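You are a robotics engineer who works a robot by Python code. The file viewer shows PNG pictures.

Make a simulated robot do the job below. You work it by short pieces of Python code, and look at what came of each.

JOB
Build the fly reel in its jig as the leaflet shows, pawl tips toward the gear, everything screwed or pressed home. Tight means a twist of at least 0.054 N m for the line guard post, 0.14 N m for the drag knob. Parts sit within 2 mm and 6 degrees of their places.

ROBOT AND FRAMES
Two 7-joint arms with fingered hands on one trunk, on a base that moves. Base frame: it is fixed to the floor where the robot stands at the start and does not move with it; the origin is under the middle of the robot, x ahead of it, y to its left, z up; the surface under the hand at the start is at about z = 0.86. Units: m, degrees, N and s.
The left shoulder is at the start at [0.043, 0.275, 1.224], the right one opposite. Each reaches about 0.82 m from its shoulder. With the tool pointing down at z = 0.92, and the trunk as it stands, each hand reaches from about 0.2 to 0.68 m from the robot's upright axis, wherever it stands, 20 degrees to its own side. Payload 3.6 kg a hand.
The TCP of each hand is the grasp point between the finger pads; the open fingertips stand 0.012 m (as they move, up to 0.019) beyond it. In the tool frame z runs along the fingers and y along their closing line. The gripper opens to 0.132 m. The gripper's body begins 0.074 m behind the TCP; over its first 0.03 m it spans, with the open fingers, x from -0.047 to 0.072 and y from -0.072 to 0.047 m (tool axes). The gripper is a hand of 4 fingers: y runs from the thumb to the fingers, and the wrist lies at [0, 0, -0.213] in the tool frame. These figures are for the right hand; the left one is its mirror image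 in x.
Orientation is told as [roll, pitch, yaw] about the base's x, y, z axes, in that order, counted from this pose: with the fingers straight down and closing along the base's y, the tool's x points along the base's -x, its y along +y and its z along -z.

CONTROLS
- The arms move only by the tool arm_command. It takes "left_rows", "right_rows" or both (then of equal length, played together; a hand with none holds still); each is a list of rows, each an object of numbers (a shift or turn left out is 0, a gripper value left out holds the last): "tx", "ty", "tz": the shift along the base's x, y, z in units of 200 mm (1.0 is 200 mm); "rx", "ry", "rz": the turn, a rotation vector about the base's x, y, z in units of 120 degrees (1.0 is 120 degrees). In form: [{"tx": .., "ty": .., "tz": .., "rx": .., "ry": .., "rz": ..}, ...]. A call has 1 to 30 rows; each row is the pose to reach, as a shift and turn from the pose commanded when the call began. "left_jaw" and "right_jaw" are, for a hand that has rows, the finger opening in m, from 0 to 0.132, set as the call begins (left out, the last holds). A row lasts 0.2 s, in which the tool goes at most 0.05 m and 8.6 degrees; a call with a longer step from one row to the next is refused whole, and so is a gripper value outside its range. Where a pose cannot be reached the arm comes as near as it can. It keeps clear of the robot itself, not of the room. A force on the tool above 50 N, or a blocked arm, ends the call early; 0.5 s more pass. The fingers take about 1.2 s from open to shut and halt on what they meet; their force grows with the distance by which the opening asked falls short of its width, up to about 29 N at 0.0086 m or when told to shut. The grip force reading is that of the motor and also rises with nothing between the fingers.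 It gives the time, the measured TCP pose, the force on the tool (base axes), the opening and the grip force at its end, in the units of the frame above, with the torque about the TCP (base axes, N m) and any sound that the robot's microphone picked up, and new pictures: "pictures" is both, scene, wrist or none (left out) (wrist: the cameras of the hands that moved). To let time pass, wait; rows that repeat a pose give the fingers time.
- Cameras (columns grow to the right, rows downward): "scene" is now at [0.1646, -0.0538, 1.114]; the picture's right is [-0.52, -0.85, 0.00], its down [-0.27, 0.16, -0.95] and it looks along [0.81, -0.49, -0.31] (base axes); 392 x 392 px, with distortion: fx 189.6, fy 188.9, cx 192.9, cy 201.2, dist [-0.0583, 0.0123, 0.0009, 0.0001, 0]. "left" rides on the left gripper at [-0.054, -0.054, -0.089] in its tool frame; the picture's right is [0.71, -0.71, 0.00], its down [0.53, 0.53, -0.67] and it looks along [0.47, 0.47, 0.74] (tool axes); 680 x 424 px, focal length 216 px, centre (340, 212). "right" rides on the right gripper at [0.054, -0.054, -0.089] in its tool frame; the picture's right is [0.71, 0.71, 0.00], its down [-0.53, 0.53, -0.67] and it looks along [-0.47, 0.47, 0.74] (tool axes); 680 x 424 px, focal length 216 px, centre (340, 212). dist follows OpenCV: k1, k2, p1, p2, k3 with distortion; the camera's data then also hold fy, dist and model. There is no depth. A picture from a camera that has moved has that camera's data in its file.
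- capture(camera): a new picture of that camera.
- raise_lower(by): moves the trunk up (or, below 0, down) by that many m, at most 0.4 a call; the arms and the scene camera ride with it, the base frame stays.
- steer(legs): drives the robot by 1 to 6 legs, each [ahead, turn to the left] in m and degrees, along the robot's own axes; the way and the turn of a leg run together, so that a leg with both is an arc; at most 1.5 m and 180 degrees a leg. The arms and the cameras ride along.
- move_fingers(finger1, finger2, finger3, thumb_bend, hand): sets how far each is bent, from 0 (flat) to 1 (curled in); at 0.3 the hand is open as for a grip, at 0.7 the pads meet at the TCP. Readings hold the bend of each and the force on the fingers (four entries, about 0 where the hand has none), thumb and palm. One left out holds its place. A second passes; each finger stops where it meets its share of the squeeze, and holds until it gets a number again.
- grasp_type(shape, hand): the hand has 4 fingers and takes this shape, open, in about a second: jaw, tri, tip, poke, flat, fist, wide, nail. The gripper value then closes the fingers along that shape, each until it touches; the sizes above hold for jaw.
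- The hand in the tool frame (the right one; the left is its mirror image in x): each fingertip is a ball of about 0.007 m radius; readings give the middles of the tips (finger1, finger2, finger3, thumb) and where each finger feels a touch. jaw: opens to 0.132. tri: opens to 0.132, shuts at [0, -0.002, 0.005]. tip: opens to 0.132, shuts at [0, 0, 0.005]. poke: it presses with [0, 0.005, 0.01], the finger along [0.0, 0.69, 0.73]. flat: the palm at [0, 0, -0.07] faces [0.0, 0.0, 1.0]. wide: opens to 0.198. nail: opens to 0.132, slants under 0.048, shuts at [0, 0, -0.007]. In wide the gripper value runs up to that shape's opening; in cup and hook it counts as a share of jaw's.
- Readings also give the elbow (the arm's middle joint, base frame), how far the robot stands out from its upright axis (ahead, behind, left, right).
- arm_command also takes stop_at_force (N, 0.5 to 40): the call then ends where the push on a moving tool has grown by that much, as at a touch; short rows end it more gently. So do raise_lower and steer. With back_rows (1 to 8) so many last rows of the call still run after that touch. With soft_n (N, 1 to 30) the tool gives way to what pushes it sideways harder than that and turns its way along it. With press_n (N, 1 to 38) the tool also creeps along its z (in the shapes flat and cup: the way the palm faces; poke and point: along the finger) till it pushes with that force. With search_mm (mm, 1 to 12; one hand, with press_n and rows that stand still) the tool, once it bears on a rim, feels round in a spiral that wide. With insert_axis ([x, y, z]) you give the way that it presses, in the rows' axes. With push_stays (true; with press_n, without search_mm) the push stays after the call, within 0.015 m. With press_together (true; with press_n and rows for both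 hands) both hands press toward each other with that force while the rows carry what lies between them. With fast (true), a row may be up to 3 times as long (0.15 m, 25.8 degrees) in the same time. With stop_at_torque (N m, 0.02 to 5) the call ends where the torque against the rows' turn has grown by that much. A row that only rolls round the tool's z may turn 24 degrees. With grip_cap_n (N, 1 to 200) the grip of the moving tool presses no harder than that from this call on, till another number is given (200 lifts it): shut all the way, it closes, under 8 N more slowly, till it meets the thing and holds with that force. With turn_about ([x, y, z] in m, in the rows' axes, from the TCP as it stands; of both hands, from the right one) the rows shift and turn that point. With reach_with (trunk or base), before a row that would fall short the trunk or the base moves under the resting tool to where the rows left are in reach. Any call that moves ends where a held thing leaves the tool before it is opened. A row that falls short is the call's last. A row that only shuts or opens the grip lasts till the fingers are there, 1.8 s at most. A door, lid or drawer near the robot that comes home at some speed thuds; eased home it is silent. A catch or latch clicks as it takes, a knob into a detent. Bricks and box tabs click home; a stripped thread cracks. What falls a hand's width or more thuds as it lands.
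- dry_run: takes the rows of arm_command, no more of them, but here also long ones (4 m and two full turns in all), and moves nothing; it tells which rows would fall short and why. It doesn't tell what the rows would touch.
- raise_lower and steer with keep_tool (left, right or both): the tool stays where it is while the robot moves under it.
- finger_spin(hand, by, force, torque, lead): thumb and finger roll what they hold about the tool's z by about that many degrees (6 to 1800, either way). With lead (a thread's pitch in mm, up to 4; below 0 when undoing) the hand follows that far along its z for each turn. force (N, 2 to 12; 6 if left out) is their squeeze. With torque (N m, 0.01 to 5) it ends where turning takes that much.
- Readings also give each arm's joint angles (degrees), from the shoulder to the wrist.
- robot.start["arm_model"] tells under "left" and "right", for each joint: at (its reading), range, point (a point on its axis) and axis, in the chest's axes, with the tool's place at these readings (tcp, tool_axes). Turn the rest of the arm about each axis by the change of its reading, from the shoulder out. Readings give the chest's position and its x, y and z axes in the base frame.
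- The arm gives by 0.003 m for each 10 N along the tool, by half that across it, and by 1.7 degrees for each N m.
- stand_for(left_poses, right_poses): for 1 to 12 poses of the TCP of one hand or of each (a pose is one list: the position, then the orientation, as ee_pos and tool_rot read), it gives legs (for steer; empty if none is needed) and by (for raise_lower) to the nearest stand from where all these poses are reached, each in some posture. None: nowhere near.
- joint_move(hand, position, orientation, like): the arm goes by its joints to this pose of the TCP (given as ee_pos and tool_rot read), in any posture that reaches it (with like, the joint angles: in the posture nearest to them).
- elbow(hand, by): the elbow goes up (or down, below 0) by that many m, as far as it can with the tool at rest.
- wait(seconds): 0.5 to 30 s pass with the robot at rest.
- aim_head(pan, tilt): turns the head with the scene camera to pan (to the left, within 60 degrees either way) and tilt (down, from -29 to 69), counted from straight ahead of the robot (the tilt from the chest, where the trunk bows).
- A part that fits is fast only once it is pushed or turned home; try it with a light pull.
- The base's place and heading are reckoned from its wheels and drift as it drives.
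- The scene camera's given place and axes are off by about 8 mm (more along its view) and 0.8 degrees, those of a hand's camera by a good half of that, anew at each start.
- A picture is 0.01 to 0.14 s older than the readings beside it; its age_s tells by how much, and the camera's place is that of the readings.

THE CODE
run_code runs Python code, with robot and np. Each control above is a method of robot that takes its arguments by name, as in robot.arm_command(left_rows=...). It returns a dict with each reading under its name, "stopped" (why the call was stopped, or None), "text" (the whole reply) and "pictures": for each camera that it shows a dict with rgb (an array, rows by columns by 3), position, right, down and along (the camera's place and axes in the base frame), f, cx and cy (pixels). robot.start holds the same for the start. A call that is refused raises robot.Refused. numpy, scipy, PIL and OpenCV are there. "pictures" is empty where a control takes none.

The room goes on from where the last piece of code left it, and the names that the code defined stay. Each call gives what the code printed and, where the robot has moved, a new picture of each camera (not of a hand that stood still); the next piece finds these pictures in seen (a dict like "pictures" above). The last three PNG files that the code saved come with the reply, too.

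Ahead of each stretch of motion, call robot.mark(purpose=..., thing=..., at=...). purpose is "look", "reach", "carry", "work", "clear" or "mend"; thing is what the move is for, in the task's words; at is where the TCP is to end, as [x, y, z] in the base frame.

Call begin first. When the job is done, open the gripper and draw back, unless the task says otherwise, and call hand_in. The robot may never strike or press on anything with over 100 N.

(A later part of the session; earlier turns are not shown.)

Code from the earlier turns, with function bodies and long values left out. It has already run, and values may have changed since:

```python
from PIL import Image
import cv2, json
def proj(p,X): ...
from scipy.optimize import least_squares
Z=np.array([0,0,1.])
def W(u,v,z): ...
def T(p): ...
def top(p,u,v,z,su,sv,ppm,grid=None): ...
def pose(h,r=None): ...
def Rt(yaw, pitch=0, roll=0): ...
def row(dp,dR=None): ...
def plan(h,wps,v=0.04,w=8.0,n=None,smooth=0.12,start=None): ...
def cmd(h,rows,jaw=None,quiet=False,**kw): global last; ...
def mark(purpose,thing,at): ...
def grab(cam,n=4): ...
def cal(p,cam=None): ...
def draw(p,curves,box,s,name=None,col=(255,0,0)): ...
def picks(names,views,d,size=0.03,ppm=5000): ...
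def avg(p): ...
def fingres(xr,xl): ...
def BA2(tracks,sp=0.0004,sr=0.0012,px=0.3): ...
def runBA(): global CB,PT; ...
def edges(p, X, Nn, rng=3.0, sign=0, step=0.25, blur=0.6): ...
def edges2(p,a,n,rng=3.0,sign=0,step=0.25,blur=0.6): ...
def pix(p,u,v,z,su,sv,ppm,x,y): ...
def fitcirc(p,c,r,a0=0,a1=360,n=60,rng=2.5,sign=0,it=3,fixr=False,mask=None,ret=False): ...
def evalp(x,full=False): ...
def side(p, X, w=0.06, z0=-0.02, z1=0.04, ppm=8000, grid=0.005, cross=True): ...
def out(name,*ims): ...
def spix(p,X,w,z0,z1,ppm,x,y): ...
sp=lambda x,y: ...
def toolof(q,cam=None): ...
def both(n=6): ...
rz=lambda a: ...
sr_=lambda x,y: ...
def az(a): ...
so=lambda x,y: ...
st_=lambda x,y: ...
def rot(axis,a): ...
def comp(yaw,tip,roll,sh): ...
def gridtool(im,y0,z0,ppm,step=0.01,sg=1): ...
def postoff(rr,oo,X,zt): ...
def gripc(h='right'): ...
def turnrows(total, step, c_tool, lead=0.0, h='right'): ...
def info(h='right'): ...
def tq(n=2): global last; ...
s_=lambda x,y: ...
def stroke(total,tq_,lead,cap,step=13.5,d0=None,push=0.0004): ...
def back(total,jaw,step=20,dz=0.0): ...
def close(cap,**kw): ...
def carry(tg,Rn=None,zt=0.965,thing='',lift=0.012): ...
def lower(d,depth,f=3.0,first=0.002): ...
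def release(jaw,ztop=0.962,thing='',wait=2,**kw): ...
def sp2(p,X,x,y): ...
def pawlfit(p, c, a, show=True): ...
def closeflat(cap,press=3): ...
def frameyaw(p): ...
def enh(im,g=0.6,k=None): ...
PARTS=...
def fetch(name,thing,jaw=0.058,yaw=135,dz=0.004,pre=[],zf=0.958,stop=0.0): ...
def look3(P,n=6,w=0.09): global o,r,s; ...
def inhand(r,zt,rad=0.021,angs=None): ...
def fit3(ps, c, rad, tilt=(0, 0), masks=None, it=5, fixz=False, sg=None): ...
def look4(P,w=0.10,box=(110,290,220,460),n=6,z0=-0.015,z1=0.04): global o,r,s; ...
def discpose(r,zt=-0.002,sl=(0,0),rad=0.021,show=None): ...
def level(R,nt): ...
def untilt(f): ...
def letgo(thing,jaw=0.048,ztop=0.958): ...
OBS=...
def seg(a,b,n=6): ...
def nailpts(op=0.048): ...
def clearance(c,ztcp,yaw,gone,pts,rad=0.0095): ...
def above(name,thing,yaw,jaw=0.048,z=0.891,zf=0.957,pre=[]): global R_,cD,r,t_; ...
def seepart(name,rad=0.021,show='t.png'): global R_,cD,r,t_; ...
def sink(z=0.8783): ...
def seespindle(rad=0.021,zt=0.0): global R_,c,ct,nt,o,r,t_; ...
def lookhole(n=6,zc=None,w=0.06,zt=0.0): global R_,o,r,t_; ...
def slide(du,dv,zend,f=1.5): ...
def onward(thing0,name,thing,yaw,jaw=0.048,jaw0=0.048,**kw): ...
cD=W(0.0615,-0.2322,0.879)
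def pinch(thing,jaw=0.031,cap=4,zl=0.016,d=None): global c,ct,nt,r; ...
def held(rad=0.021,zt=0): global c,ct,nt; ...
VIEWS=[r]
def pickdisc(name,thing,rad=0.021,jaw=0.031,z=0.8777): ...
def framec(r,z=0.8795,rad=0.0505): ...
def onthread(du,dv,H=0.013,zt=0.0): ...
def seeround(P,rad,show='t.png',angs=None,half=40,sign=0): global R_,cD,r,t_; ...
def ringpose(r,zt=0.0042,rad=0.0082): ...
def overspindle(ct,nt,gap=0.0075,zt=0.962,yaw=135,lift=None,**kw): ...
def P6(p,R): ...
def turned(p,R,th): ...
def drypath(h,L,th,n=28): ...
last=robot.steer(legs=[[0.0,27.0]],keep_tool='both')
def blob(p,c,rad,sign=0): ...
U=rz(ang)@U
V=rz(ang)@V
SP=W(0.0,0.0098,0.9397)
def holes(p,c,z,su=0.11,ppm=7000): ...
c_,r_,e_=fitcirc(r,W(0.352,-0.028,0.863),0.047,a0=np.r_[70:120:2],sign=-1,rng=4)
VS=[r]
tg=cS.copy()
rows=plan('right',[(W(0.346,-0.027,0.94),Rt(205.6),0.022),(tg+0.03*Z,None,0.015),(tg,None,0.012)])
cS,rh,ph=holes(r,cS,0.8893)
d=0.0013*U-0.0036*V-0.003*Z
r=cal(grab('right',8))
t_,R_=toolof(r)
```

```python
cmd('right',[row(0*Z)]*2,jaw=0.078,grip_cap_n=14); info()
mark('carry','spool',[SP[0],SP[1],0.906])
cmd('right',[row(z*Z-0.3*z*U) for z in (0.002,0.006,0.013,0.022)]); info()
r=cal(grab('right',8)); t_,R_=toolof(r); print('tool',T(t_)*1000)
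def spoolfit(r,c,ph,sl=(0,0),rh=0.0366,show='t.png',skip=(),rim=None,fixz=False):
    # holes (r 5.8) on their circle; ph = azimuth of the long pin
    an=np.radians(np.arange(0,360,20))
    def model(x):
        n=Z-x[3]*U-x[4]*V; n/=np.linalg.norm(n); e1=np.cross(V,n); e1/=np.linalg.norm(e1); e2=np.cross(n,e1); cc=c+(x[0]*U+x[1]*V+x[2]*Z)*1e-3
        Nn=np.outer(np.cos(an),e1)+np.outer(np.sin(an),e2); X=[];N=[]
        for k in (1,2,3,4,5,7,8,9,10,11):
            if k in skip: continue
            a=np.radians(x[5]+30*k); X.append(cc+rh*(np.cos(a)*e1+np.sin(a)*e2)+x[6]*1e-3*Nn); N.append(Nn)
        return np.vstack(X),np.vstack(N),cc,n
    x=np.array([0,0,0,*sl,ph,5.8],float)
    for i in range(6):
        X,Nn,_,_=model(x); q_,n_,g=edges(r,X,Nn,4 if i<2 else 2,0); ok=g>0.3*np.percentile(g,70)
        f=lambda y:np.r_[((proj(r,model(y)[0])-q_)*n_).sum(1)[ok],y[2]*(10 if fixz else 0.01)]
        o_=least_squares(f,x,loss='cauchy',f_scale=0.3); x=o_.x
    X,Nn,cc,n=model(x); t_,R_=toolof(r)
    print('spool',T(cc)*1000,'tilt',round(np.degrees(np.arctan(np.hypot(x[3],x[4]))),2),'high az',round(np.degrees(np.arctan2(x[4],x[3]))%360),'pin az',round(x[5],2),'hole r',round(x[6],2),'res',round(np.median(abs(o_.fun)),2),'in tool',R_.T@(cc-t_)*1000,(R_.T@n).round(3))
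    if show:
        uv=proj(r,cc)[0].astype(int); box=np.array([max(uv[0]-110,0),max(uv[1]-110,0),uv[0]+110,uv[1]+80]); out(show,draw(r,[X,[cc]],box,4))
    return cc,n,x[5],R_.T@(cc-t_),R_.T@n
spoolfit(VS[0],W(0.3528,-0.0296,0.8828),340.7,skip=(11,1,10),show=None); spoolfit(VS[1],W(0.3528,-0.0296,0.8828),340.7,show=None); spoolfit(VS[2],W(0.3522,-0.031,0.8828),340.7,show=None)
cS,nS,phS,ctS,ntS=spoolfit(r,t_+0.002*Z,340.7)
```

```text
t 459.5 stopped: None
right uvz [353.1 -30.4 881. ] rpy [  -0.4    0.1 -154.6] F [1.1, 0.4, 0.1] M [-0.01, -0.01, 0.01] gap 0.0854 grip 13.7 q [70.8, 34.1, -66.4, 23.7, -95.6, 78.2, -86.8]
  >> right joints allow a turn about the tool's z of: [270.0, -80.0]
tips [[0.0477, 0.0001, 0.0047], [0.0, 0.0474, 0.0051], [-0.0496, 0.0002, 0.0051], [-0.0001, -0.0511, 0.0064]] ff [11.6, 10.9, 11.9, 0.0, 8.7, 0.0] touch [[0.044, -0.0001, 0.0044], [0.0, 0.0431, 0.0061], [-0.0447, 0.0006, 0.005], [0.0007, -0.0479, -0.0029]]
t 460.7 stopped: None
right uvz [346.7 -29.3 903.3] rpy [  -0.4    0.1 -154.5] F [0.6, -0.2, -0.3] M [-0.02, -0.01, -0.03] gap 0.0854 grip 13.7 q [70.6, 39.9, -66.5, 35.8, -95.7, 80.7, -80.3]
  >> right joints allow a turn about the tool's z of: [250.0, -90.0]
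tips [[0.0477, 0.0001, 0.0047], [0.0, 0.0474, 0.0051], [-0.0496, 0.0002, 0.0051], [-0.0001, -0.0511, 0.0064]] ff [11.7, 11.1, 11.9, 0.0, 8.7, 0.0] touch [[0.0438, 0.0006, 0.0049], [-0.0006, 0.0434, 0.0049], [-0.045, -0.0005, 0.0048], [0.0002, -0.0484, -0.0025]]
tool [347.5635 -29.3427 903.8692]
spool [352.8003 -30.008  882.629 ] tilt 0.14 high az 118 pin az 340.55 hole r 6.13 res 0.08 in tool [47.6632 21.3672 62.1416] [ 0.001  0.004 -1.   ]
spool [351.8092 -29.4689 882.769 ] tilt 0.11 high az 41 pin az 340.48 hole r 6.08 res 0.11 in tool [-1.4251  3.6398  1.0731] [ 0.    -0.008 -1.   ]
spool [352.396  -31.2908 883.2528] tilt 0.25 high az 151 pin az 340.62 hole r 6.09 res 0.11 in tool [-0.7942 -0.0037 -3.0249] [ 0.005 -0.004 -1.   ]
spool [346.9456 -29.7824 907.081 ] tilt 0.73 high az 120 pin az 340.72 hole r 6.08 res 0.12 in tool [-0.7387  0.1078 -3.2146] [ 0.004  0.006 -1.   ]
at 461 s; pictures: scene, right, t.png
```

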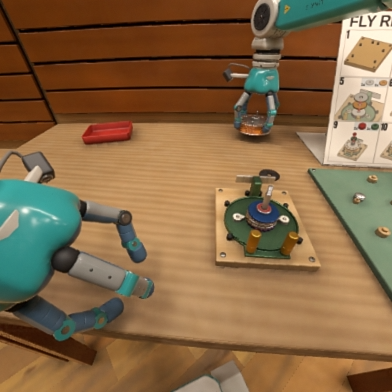

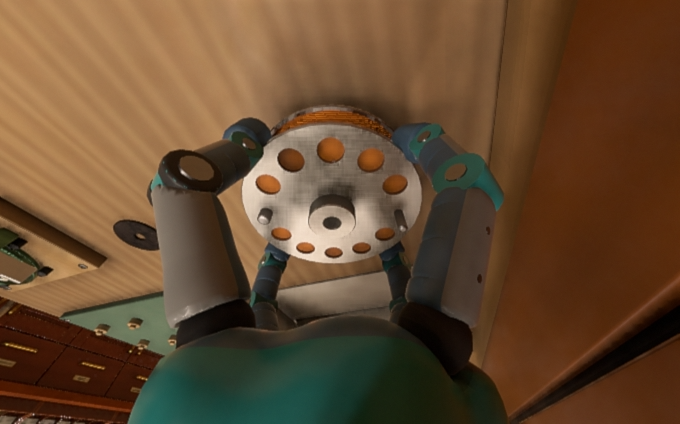

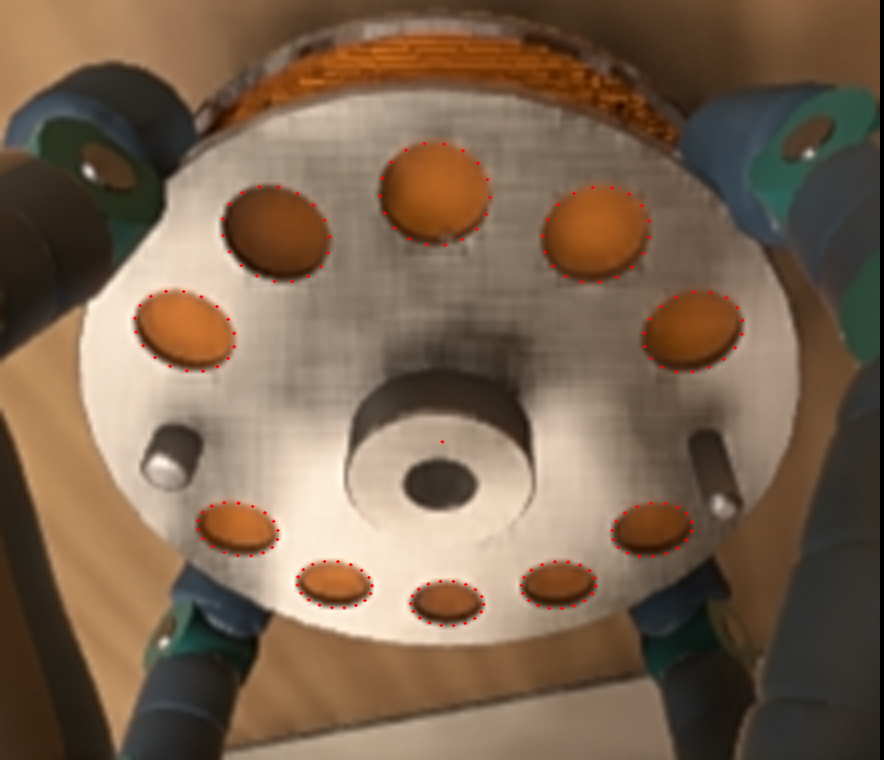

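```python
Rn=level(Rt(134.7),np.array([0.003,0.003,-1])); tg=SP-(Rn@ctS)*[1,1,0]; tg[2]=0.964
p0,Ra=pose('right')
wps=[(W(0.325,-0.027,0.94),None,0.02),(W(0.11,0.0,0.974),Rn),(tg+0.009*Z,None,0.025),(tg,None,0.005)]
rows=plan('right',wps,v=0.04); rows+=[rows[-1]]; print(robot.dry_run(right_rows=rows)['text'].split('\n')[0])
cmd('right',rows); info()
r,o=both(8); t_,R_=toolof(r); print('tool',T(t_)*1000)
cS,nS,phS,ctS,ntS=spoolfit(r,t_+R_@ctS,270,show=None); print(frameyaw(r))
out('t.png',enh(side(o,SP,w=0.13,z0=-0.06,z1=0.03,ppm=7000,grid=0.005),0.8),top(r,0.0,0.01,0.8795,0.17,0.15,4500,0.01))
cf,rr,e_=fitcirc(r,W(0,0.0096,0.8795),0.0507,a0=np.r_[13:50:2,-50:-12:2],sign=0,fixr=True); print('rim',T(cf)*1000,e_)
```

```text
every row is in reach
t 464.9 stopped: None
right uvz [  0.6   8.5 963.1] rpy [  0.6   0.  134.9] F [-0.4, -0.4, -0.7] M [0.02, 0.0, 0.02] gap 0.085 grip 14.1 q [63.4, 55.8, -64.3, 131.8, -99.7, 92.7, 69.1]
  >> right joints allow a turn about the tool's z of: [100.0, -240.0]
tips [[0.0477, 0.0001, 0.0047], [0.0, 0.0474, 0.0051], [-0.0496, 0.0002, 0.0051], [-0.0001, -0.0511, 0.0064]] ff [12.6, 11.0, 12.6, 0.0, 8.8, 0.0] touch [[0.0442, 0.0004, 0.0049], [-0.0007, 0.0429, 0.0052], [-0.0446, 0.0001, 0.0053], [0.0, -0.0476, -0.003]]
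tool [  0.4839   8.3473 963.1354]
spool [ -0.039    8.9786 966.2804] tilt 0.2 high az 216 pin az 270.03 hole r 6.11 res 0.09 in tool [-0.8114 -0.0425 -3.1469] [ 0.002  0.007 -1.   ]
(np.float64(0.10969890168012218), np.float64(0.005372282274586794))
rim [  0.4095   9.2064 879.5   ] 0.09102190824252648
at 465 s; pictures: scene, right, t.png
```

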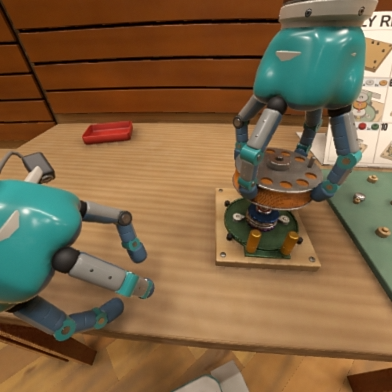

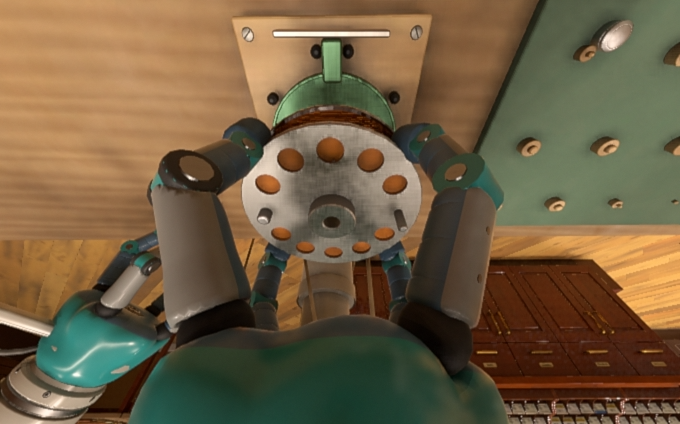

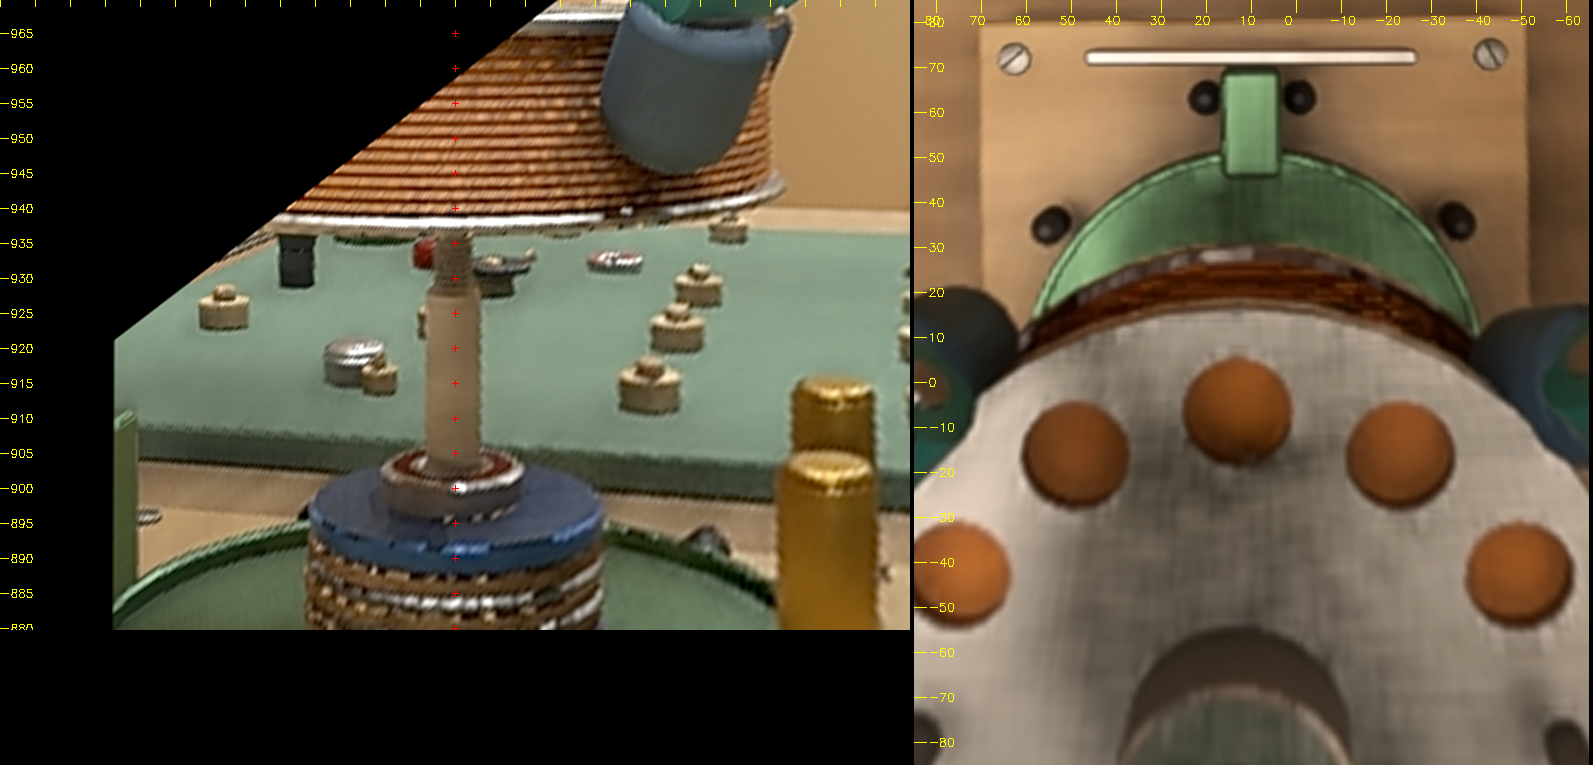

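```python
d=0.0002*V
cmd('right',[row(d-z*Z) for z in (0.004,0.009,0.013,0.016,0.0185,0.021,0.024,0.0265,0.0265)],stop_at_force=2.5); info()
r,o=both(8); t_,R_=toolof(r); print('tool',T(t_)*1000)
cS,nS,phS,ctS,ntS=spoolfit(r,t_+R_@ctS,270,show=None)
cf,rr,e_=fitcirc(r,W(0,0.0096,0.8795),0.0507,a0=np.r_[13:42:2,-42:-12:2],sign=0,fixr=True); print('rim',T(cf)*1000,e_)
out('t.png',enh(side(o,SP,w=0.13,z0=-0.06,z1=0.03,ppm=7000,grid=0.005),0.8),enh(top(r,0.0,0.01,cS[2]+0.008,0.03,0.03,20000,0.002),0.6))
```

```text
t 467.2 stopped: None
right uvz [  1.7   9.5 939. ] rpy [  0.6   0.  134.9] F [0.1, -1.0, -1.4] M [0.0, -0.02, -0.01] gap 0.085 grip 14.1 q [60.7, 54.7, -66.7, 130.6, -104.1, 91.1, 68.3]
  >> right joints allow a turn about the tool's z of: [110.0, -240.0]
tips [[0.0477, 0.0001, 0.0047], [0.0, 0.0474, 0.0051], [-0.0496, 0.0002, 0.0051], [-0.0001, -0.0511, 0.0064]] ff [12.6, 11.0, 12.5, 0.0, 8.8, 0.1] touch [[0.0434, 0.0, 0.0048], [-0.0003, 0.0427, 0.0047], [-0.0453, -0.0001, 0.0051], [0.0003, -0.048, -0.003]]
tool [  1.3423   9.7001 938.4536]
spool [  0.8183  10.3347 941.5995] tilt 0.18 high az 201 pin az 270.06 hole r 6.11 res 0.08 in tool [-0.8164 -0.0455 -3.1472] [ 0.002  0.007 -1.   ]
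rim [  1.3094  10.0249 879.5   ] 0.11089410249155024
at 467 s; pictures: scene, right, t.png
```

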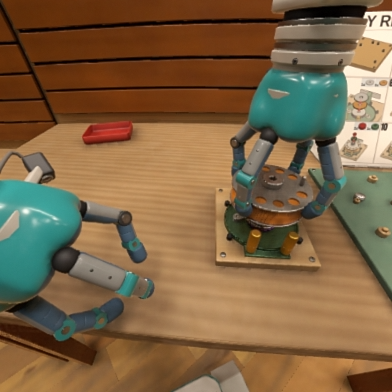

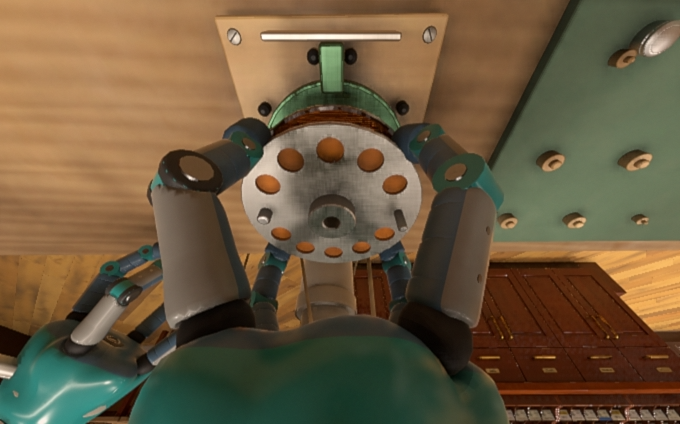

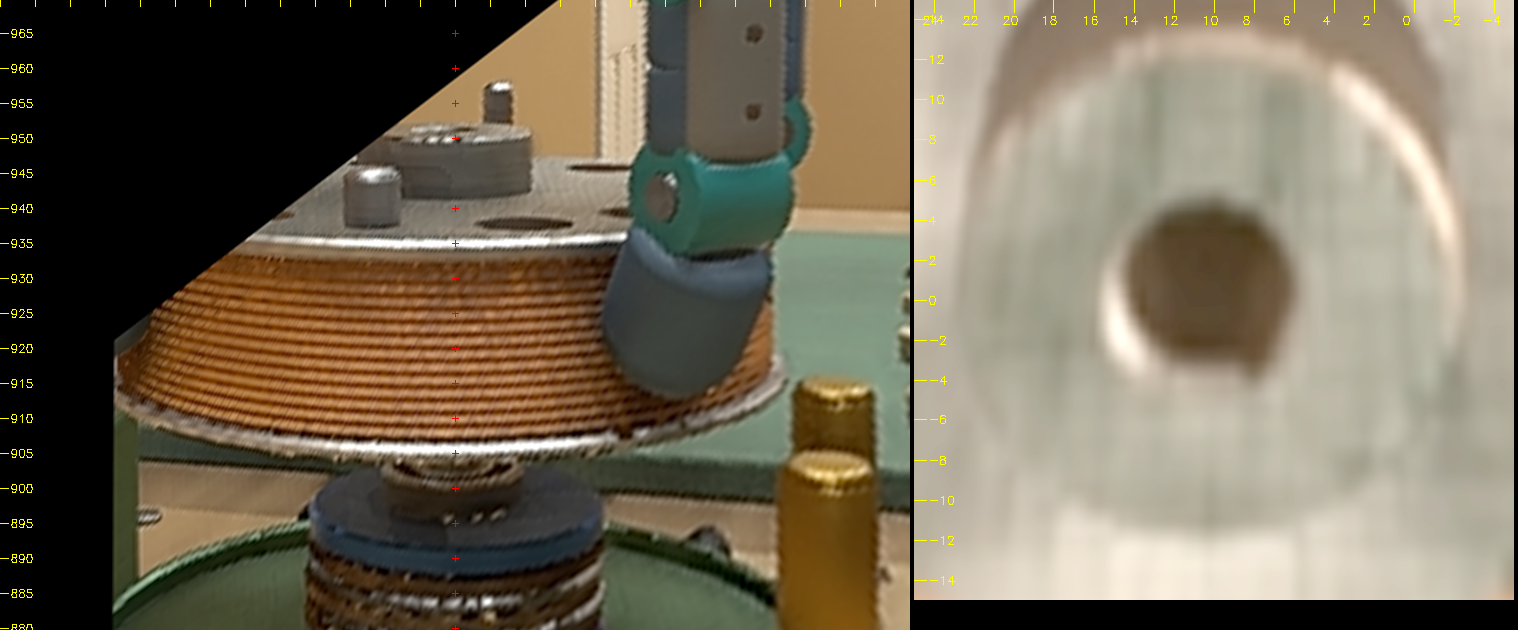

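```python
d=-0.0011*U-0.0003*V
cmd('right',[row(d-z*Z) for z in (0.0005,0.002,0.004,0.006,0.008,0.010,0.013,0.017,0.021,0.025,0.028,0.030,0.032,0.034)],stop_at_force=3.0); info()
r,o=both(8); t_,R_=toolof(r); print('tool',T(t_)*1000)
cS,nS,phS,ctS,ntS=spoolfit(r,t_+R_@ctS,270,show=None)
out('t.png',enh(side(o,SP,w=0.13,z0=-0.08,z1=0.015,ppm=7000,grid=0.005),0.8),enh(top(r,0.0,0.01,cS[2]+0.008,0.03,0.03,20000,0.002),0.6))
```

```text
t 470.5 stopped: stopped in row 14 (right hand): the force on the tool changed by as much as was asked; the commanded pose now lies on the row's line, as far along as the tool got
right uvz [ -0.7   7.7 908. ] rpy [  0.6   0.  134.9] F [1.0, -0.8, 0.2] M [-0.03, 0.01, -0.01] gap 0.0852 grip 14.1 q [57.6, 53.2, -69.4, 128.9, -109.2, 89.1, 67.5]
  >> right joints allow a turn about the tool's z of: [110.0, -250.0]
  >> stopped in row 14 (right hand): the force on the tool changed by as much as was asked; the commanded pose now lies on the row's line, as far along as the tool got
tips [[0.0477, 0.0001, 0.0047], [0.0, 0.0474, 0.0051], [-0.0496, 0.0002, 0.0051], [-0.0001, -0.0511, 0.0064]] ff [12.8, 11.2, 12.1, 0.0, 9.0, 0.0] touch [[0.0438, -0.0001, 0.0054], [0.0007, 0.0434, 0.0051], [-0.0452, 0.0001, 0.0052], [-0.0001, -0.0479, -0.0031]]
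tool [ -1.2559   8.5797 908.715 ]
spool [ -1.6939   9.1877 911.9967] tilt 0.12 high az 76 pin az 270.06 hole r 6.11 res 0.1 in tool [-0.7378 -0.087  -3.2832] [ 0.002  0.012 -1.   ]
at 471 s; pictures: scene, right, t.png
```

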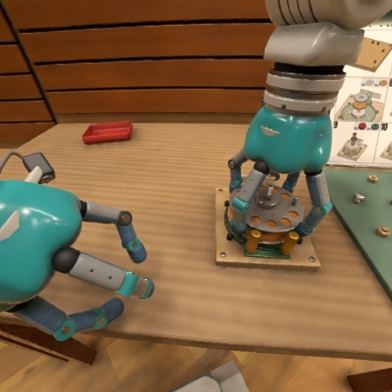

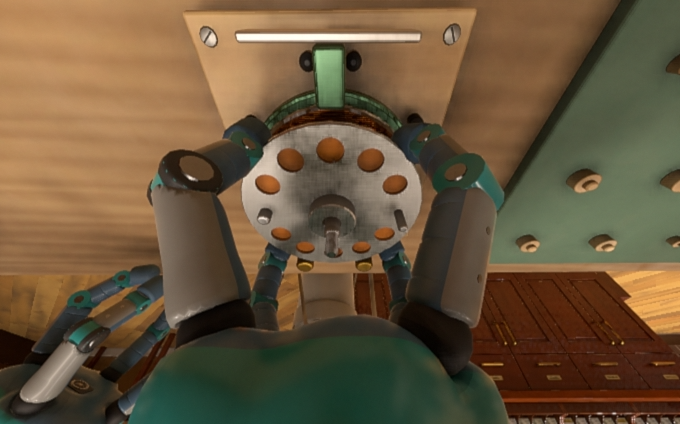

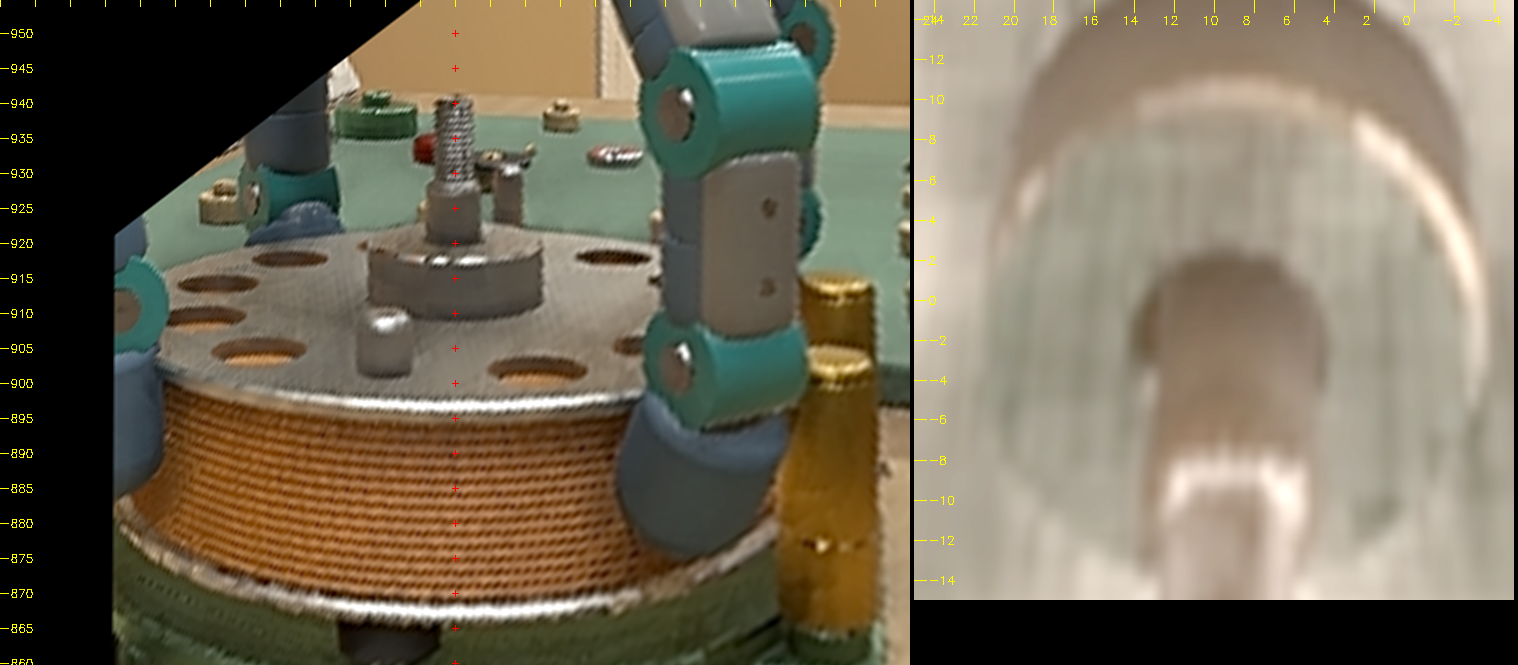

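```python
letgo('spool',jaw=0.108,ztop=0.962)
r,o=both(8); VS.append(r)
cS,nS,phS,_,_=spoolfit(r,W(-0.0005,0.0095,0.912),270,show=None); print(frameyaw(r))
out('t.png',enh(side(o,SP,w=0.13,z0=-0.08,z1=0.015,ppm=7000,grid=0.005),0.8),top(r,0.0,0.01,0.912,0.16,0.13,5000,0.01))
gone=['steelA','corkB','steelB','corkC','blue','bearA','bearB']
for k,zz,op in (('bearB',0.871,0.030),('washer',0.878,0.034)):
    res=[(y,)+clearance(OBS[k],zz,y,gone+[k],nailpts(op)) for y in range(45,226,5)]
    print(k,[(y,round(d*1000),n) for y,d,n in res if d>0.003])
```

```text
t 473.2 stopped: None
right uvz [ -0.8   7.7 961.9] rpy [  0.6   0.  134.9] F [0.0, 0.0, 0.2] M [-0.02, 0.02, -0.05] gap 0.1077 grip 0.0 q [62.6, 55.4, -64.1, 132.2, -100.4, 93.0, 69.4]
  >> right joints allow a turn about the tool's z of: [100.0, -240.0]
tips [[0.0599, 0.0004, 0.0051], [0.0002, 0.0599, 0.0045], [-0.0602, -0.0003, 0.005], [0.0001, -0.061, 0.0055]] ff [0.0, 0.0, 0.1, 0.1, 0.1, 0.0] touch None
spool [ -1.454    9.5545 910.4374] tilt 0.11 high az 135 pin az 270.08 hole r 6.08 res 0.08 in tool [-1.291 -1.551 51.367] [ 0.004  0.009 -1.   ]
(np.float64(0.3059408535617217), np.float64(0.022258981567180328))
bearB [(45, 4, 'peg'), (135, 5, 'washer'), (170, 7, 'washer'), (175, 9, 'cap'), (180, 3, 'peg'), (195, 6, 'cap'), (200, 9, 'cap'), (205, 5, 'handle'), (210, 3, 'handle'), (215, 6, 'handle'), (220, 7, 'peg'), (225, 4, 'peg')]
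washer [(60, 8, 'peg'), (65, 13, 'handle'), (70, 9, 'handle'), (75, 6, 'handle'), (105, 6, 'handle'), (110, 10, 'handle'), (115, 8, 'knob'), (120, 5, 'knob'), (150, 8, 'peg'), (155, 15, 'peg'), (160, 13, 'handle'), (165, 8, 'handle'), (190, 3, 'handle')]
at 473 s; pictures: scene, right, t.png
```

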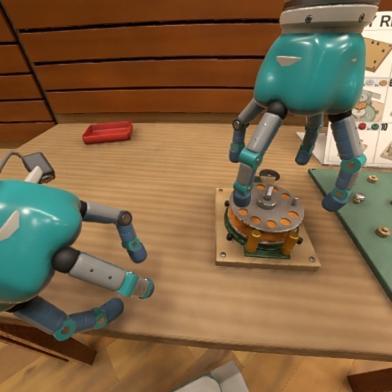

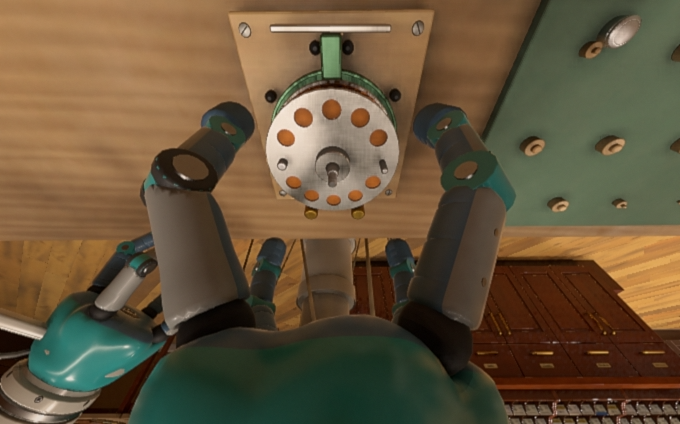

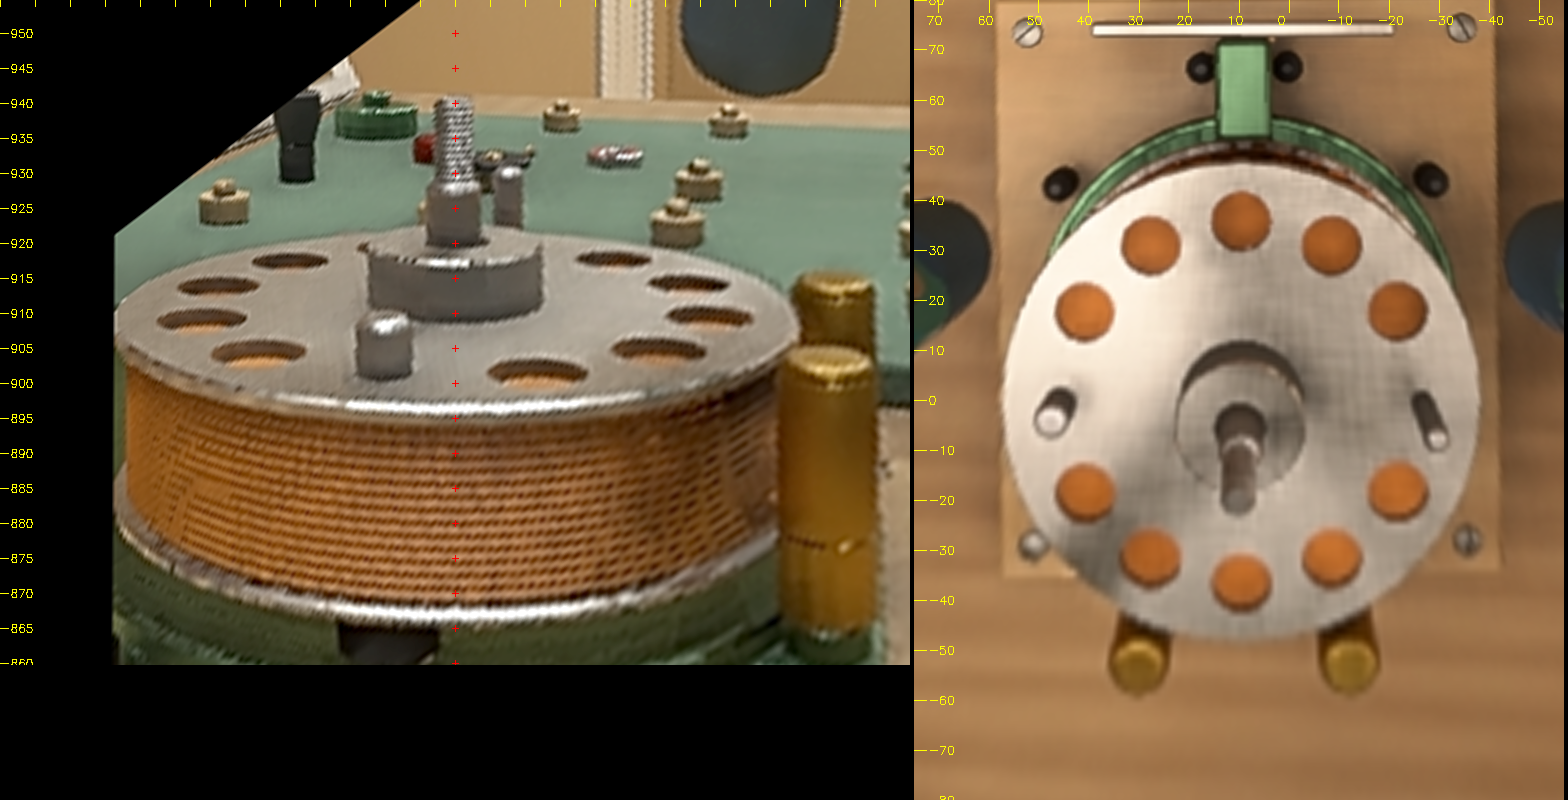

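```python
P=W(*PARTS['bearB']); p0,Ra=pose('right')
print(robot.dry_run(right_rows=plan('right',[(W(0.01,-0.1,0.957),None),(P+0.05*Z,Rt(174)),(P-0.003*Z,None)],v=0.03))['text'].split('\n')[0])
mark('reach','second bearing',P-0.003*Z)
last=robot.grasp_type(shape='nail',hand='right')
above('bearB','second bearing',174,jaw=0.030,z=0.887,zf=0.96)
seeround(P,0.0097,sign=-1); VIEWS.append(r)
```

```text
every row is in reach
t 477.6 stopped: None
right uvz [  29.8 -356.3  885.5] rpy [ -0.4   0.3 173.8] F [0.8, 0.8, -0.2] M [-0.01, 0.0, -0.01] gap 0.0312 grip 0.1 q [-49.9, 75.5, 25.4, 125.9, -106.6, 74.0, -41.7]
  >> right joints allow a turn about the tool's z of: [230.0, -130.0]
tips [[0.0964, 0.0005, -0.0085], [0.0002, 0.0221, -0.0072], [-0.0955, -0.001, -0.0074], [-0.0011, -0.0222, -0.0077]] ff [0.0, 0.0, 0.0, 0.0, 0.0, 0.1] touch None
part [  30.8468 -357.6175  873.6   ] r 9.76 res 0.08 tool [  29.5598 -356.194   885.3707] d [  1.2869  -1.4234 -11.7707]
at 478 s; pictures: scene, right, t.png
```

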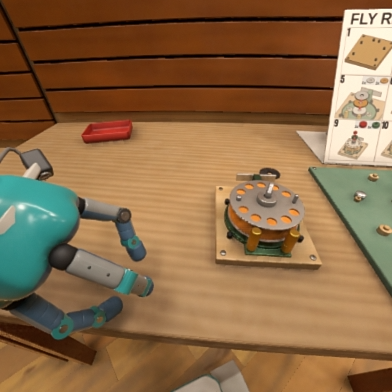

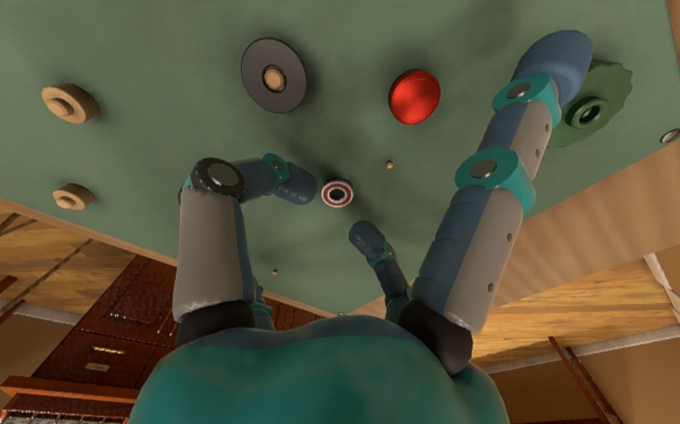

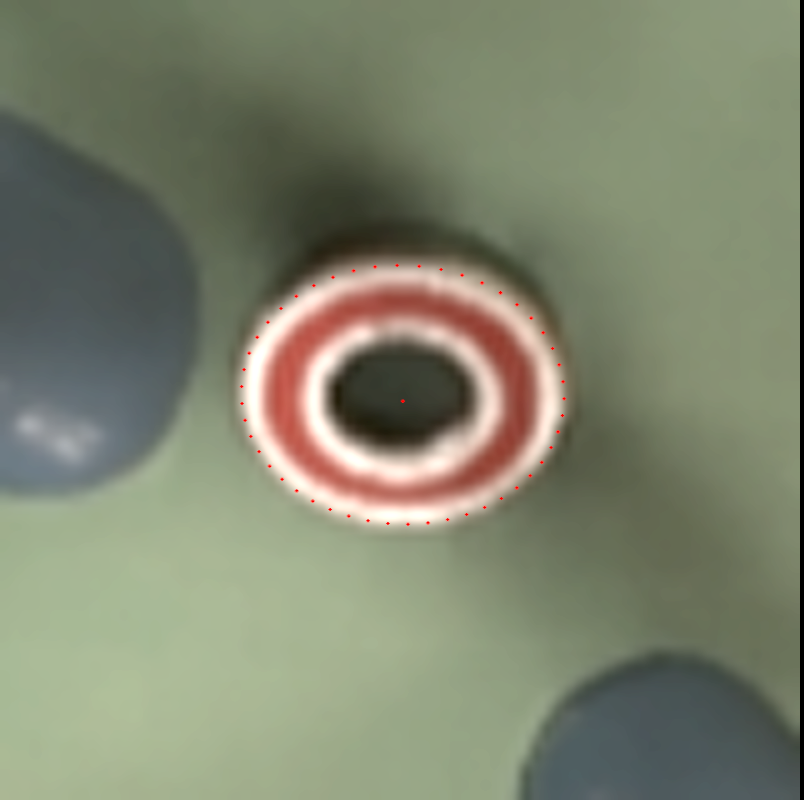

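```python
d=(cD-t_)*[1,1,0]
cmd('right',[row(d*0.8-0.004*Z),row(d-0.009*Z),row(d-0.012*Z),row(d-0.014*Z),row(d-0.0155*Z),row(d-0.017*Z),row(d-0.0185*Z)],stop_at_force=2.0); info()
seeround(P,0.0097,sign=-1); VIEWS.append(r)
```

```text
t 479.2 stopped: None
right uvz [  32.  -357.8  869. ] rpy [ -0.3   0.3 173.9] F [0.6, 0.2, 2.0] M [0.02, 0.01, -0.01] gap 0.0314 grip 0.2 q [-47.8, 75.4, 21.2, 124.2, -108.5, 72.0, -41.9]
  >> right joints allow a turn about the tool's z of: [240.0, -130.0]
tips [[0.0964, 0.0005, -0.0085], [0.0002, 0.0221, -0.0072], [-0.0955, -0.001, -0.0074], [-0.0011, -0.0222, -0.0077]] ff [0.1, 0.3, 0.0, 0.1, 1.6, 0.1] touch [None, [-0.0005, 0.0216, -0.0006], None, [-0.0008, -0.0211, 0.0002]]
part [  31.5907 -358.1225  873.6   ] r 9.77 res 0.12 tool [  32.1836 -357.9535  869.3059] d [-0.5929 -0.169   4.2941]
at 479 s; pictures: scene, right, t.png
```

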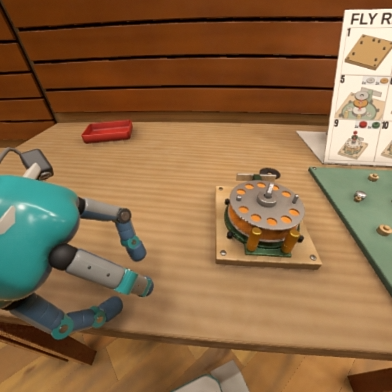

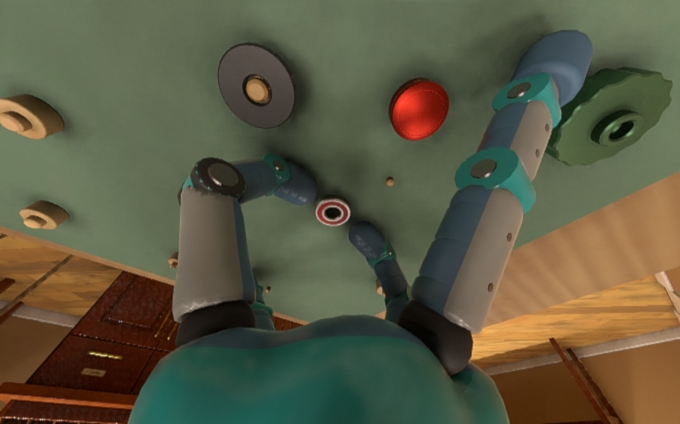

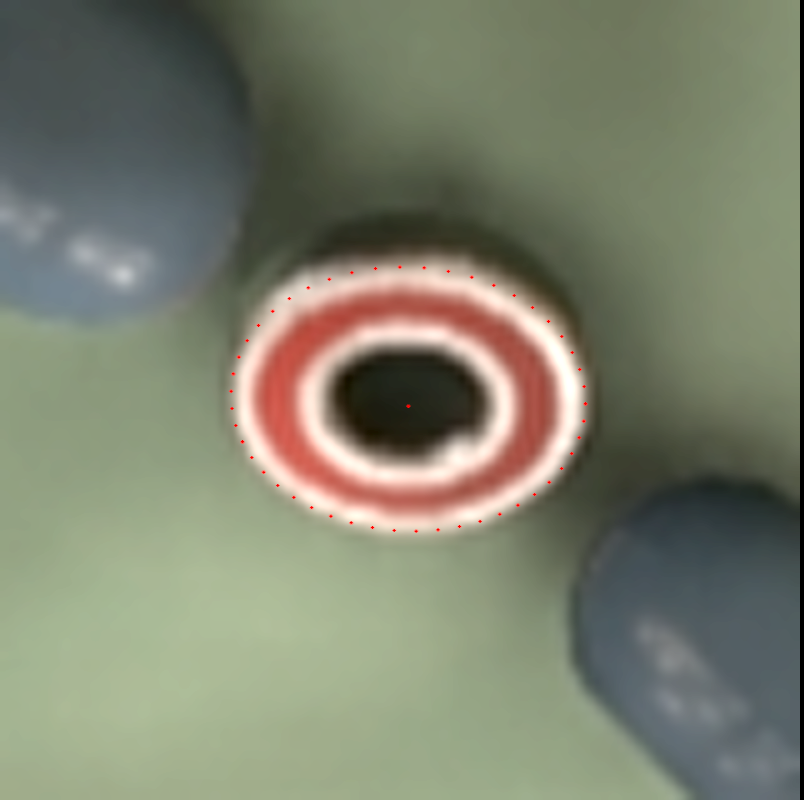

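```python
cmd('right',[row(0*Z)]*3,jaw=0.010,grip_cap_n=4); info()
ff=last['right_finger forces']
if min(ff[1],ff[4])<1.5: cmd('right',[row(0*Z)]*2); info(); ff=last['right_finger forces']
r=cal(grab('right',6)); a=enh(cv2.resize(r['rgb'][160:260,275:395],None,fx=6,fy=6,interpolation=cv2.INTER_CUBIC),0.8)
if min(ff[1],ff[4])>=1.5:
    mark('carry','second bearing',[SP[0],SP[1],0.922])
    cmd('right',[row(z*Z) for z in (0.002,0.005,0.011,0.018)]); info()
r=cal(grab('right',6)); out('t.png',a,enh(cv2.resize(r['rgb'][160:260,275:395],None,fx=6,fy=6,interpolation=cv2.INTER_CUBIC),0.8))
```

```text
t 480.5 stopped: stopped in row 3 (right hand): the held thing left the tool; the commanded pose is now the measured one
right uvz [  31.5 -357.7  869.4] rpy [ -0.2   0.  173.8] F [0.2, -0.5, 5.8] M [0.01, 0.01, 0.03] gap 0.0209 grip 4.1 q [-47.7, 75.6, 21.2, 124.2, -108.2, 72.3, -41.8]
  >> right joints allow a turn about the tool's z of: [230.0, -130.0]
  >> stopped in row 3 (right hand): the held thing left the tool; the commanded pose is now the measured one
tips [[0.0907, -0.0004, -0.0053], [-0.0002, 0.0139, -0.0087], [-0.0907, 0.0004, -0.0052], [0.0, -0.0155, -0.0086]] ff [1.7, 1.2, 1.7, 0.0, 1.0, 0.1] touch [[0.0914, -0.0004, -0.0005], [0.0017, 0.0099, -0.0044], [-0.0911, 0.0001, 0.0002], [-0.0012, -0.0103, -0.0044]]
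t 481.4 stopped: None
right uvz [  31.6 -358.2  870.7] rpy [ -0.3   0.1 173.8] F [-0.2, 0.0, 5.9] M [-0.02, -0.03, 0.02] gap 0.0187 grip 3.7 q [-47.8, 75.6, 21.4, 124.3, -108.1, 72.4, -41.8]
  >> right joints allow a turn about the tool's z of: [230.0, -130.0]
tips [[0.089, 0.0003, -0.0028], [0.0005, 0.0149, -0.0078], [-0.0898, -0.0002, -0.0038], [0.0005, -0.0149, -0.0078]] ff [3.0, 2.4, 2.6, 0.1, 2.1, 0.0] touch [[0.0893, 0.0002, 0.0019], [0.0019, 0.0096, -0.0019], [-0.0895, 0.0002, 0.001], [-0.0007, -0.0096, -0.0031]]
t 482.7 stopped: None
right uvz [  31.5 -356.7  886.3] rpy [ -0.3  -0.1 173.8] F [-0.3, -0.7, -0.9] M [0.02, 0.0, 0.03] gap 0.0176 grip 4.1 q [-49.8, 75.7, 25.6, 125.6, -106.1, 74.3, -42.0]
  >> right joints allow a turn about the tool's z of: [230.0, -130.0]
tips [[0.0845, 0.0003, 0.0003], [-0.0002, 0.0144, -0.0075], [-0.0852, 0.0, -0.0003], [-0.0003, -0.0135, -0.008]] ff [0.0, 2.1, 0.0, 0.0, 2.2, 0.0] touch [None, [0.0005, 0.0095, -0.0026], None, [-0.001, -0.0105, -0.0022]]
at 483 s; pictures: scene, right, t.png
```

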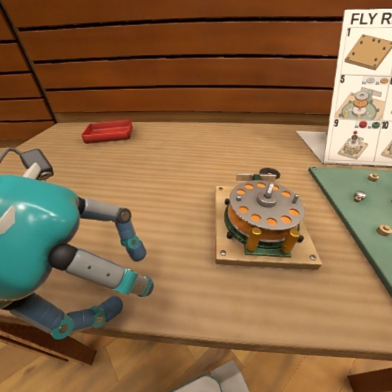

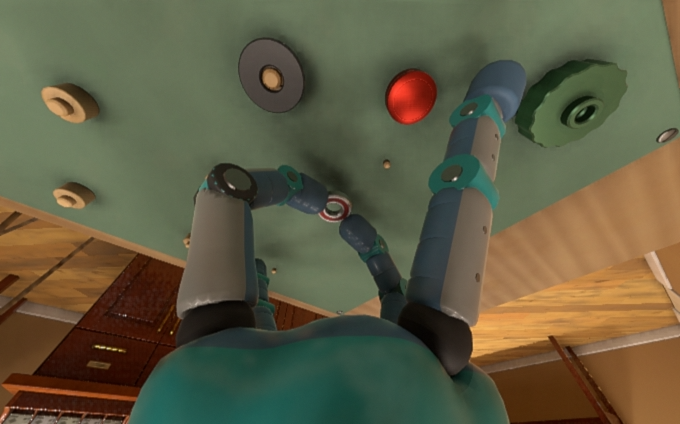

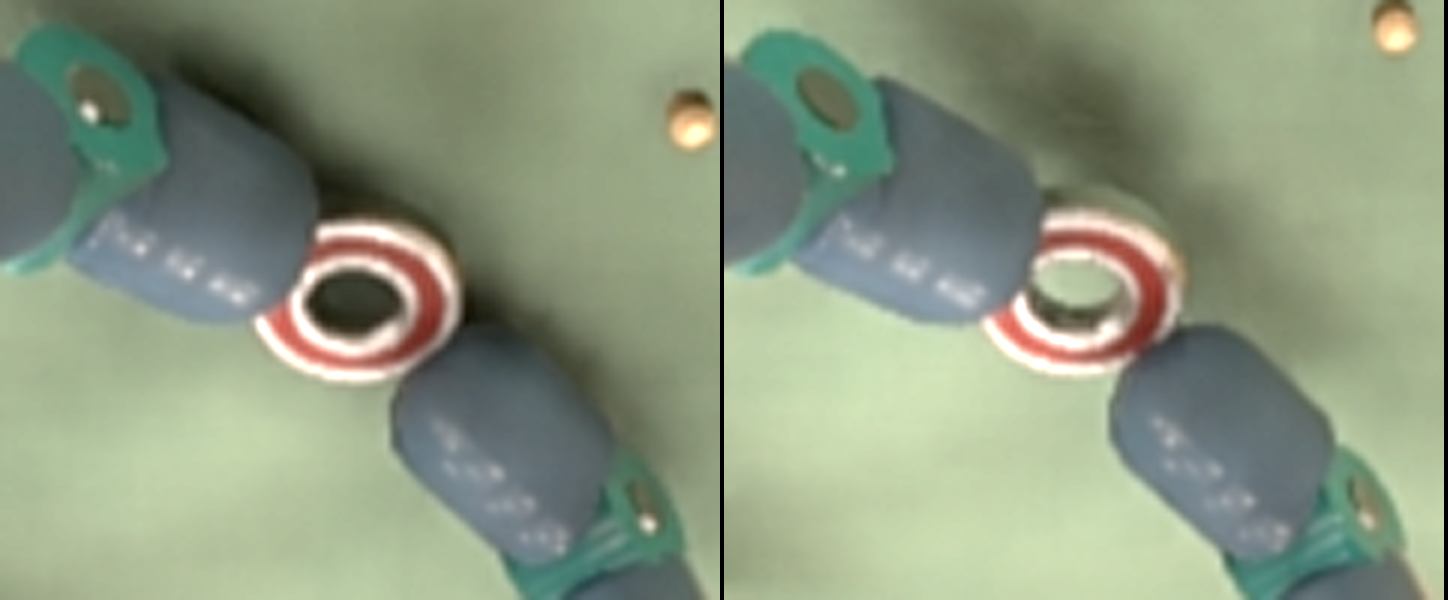

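```python
def ring3(r,zt,sl=(0,0),show='t.png'):
    # inner and outer edge of the red seal
    t_,R_=toolof(r); ay=np.degrees(np.arctan2(R_[:,1]@V,R_[:,1]@U))
    m=lambda a:(abs((a-ay)%360-180)>65)
    c,sl,ol=fit3([r],t_+R_@np.array([0,0.0005,zt]),0.00835,sl,[m],sg=1)
    n=Z-sl[0]*U-sl[1]*V; n/=np.linalg.norm(n); print('in tool',R_.T@(c-t_)*1000,(R_.T@n).round(3))
    if show:
        uv=proj(r,c)[0].astype(int); box=np.array([uv[0]-30,uv[1]-25,uv[0]+30,uv[1]+25]); out(show,enh(draw(r,[ol],box,14),0.8))
    return c,R_.T@(c-t_),R_.T@n
c,ct,nt=ring3(r,-0.0025)
last=robot.wait(seconds=0.5); info(); r=cal(grab('right',6)); c,ct,nt=ring3(r,-0.0025)
c0,_,_=ring3(VIEWS[-1],-0.0043,show=None)
```

```text
centre [  31.5582 -357.0293  888.5298] tilt 0.2 high az 202 res 0.03
in tool [ 0.2723  0.1374 -1.9494] [ 0.003 -0.007 -1.   ]
tips [[0.0845, 0.0003, 0.0003], [-0.0002, 0.0144, -0.0075], [-0.0819, 0.0003, 0.0004], [-0.0003, -0.0135, -0.008]] ff [0.0, 2.0, 0.1, 0.0, 2.1, 0.0] touch [None, [0.0006, 0.0088, -0.0012], None, [-0.0016, -0.0103, -0.0025]]
centre [  31.1608 -357.6167  887.317 ] tilt 2.0 high az 102 res 0.05
in tool [-0.2471  0.8608 -0.7987] [ 0.011  0.027 -1.   ]
centre [  31.5944 -358.134   873.6605] tilt 1.0 high az 58 res 0.04
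in tool [-0.5416  0.2166 -4.3591] [-0.002  0.01  -1.   ]
at 483 s; pictures: scene, t.png
```

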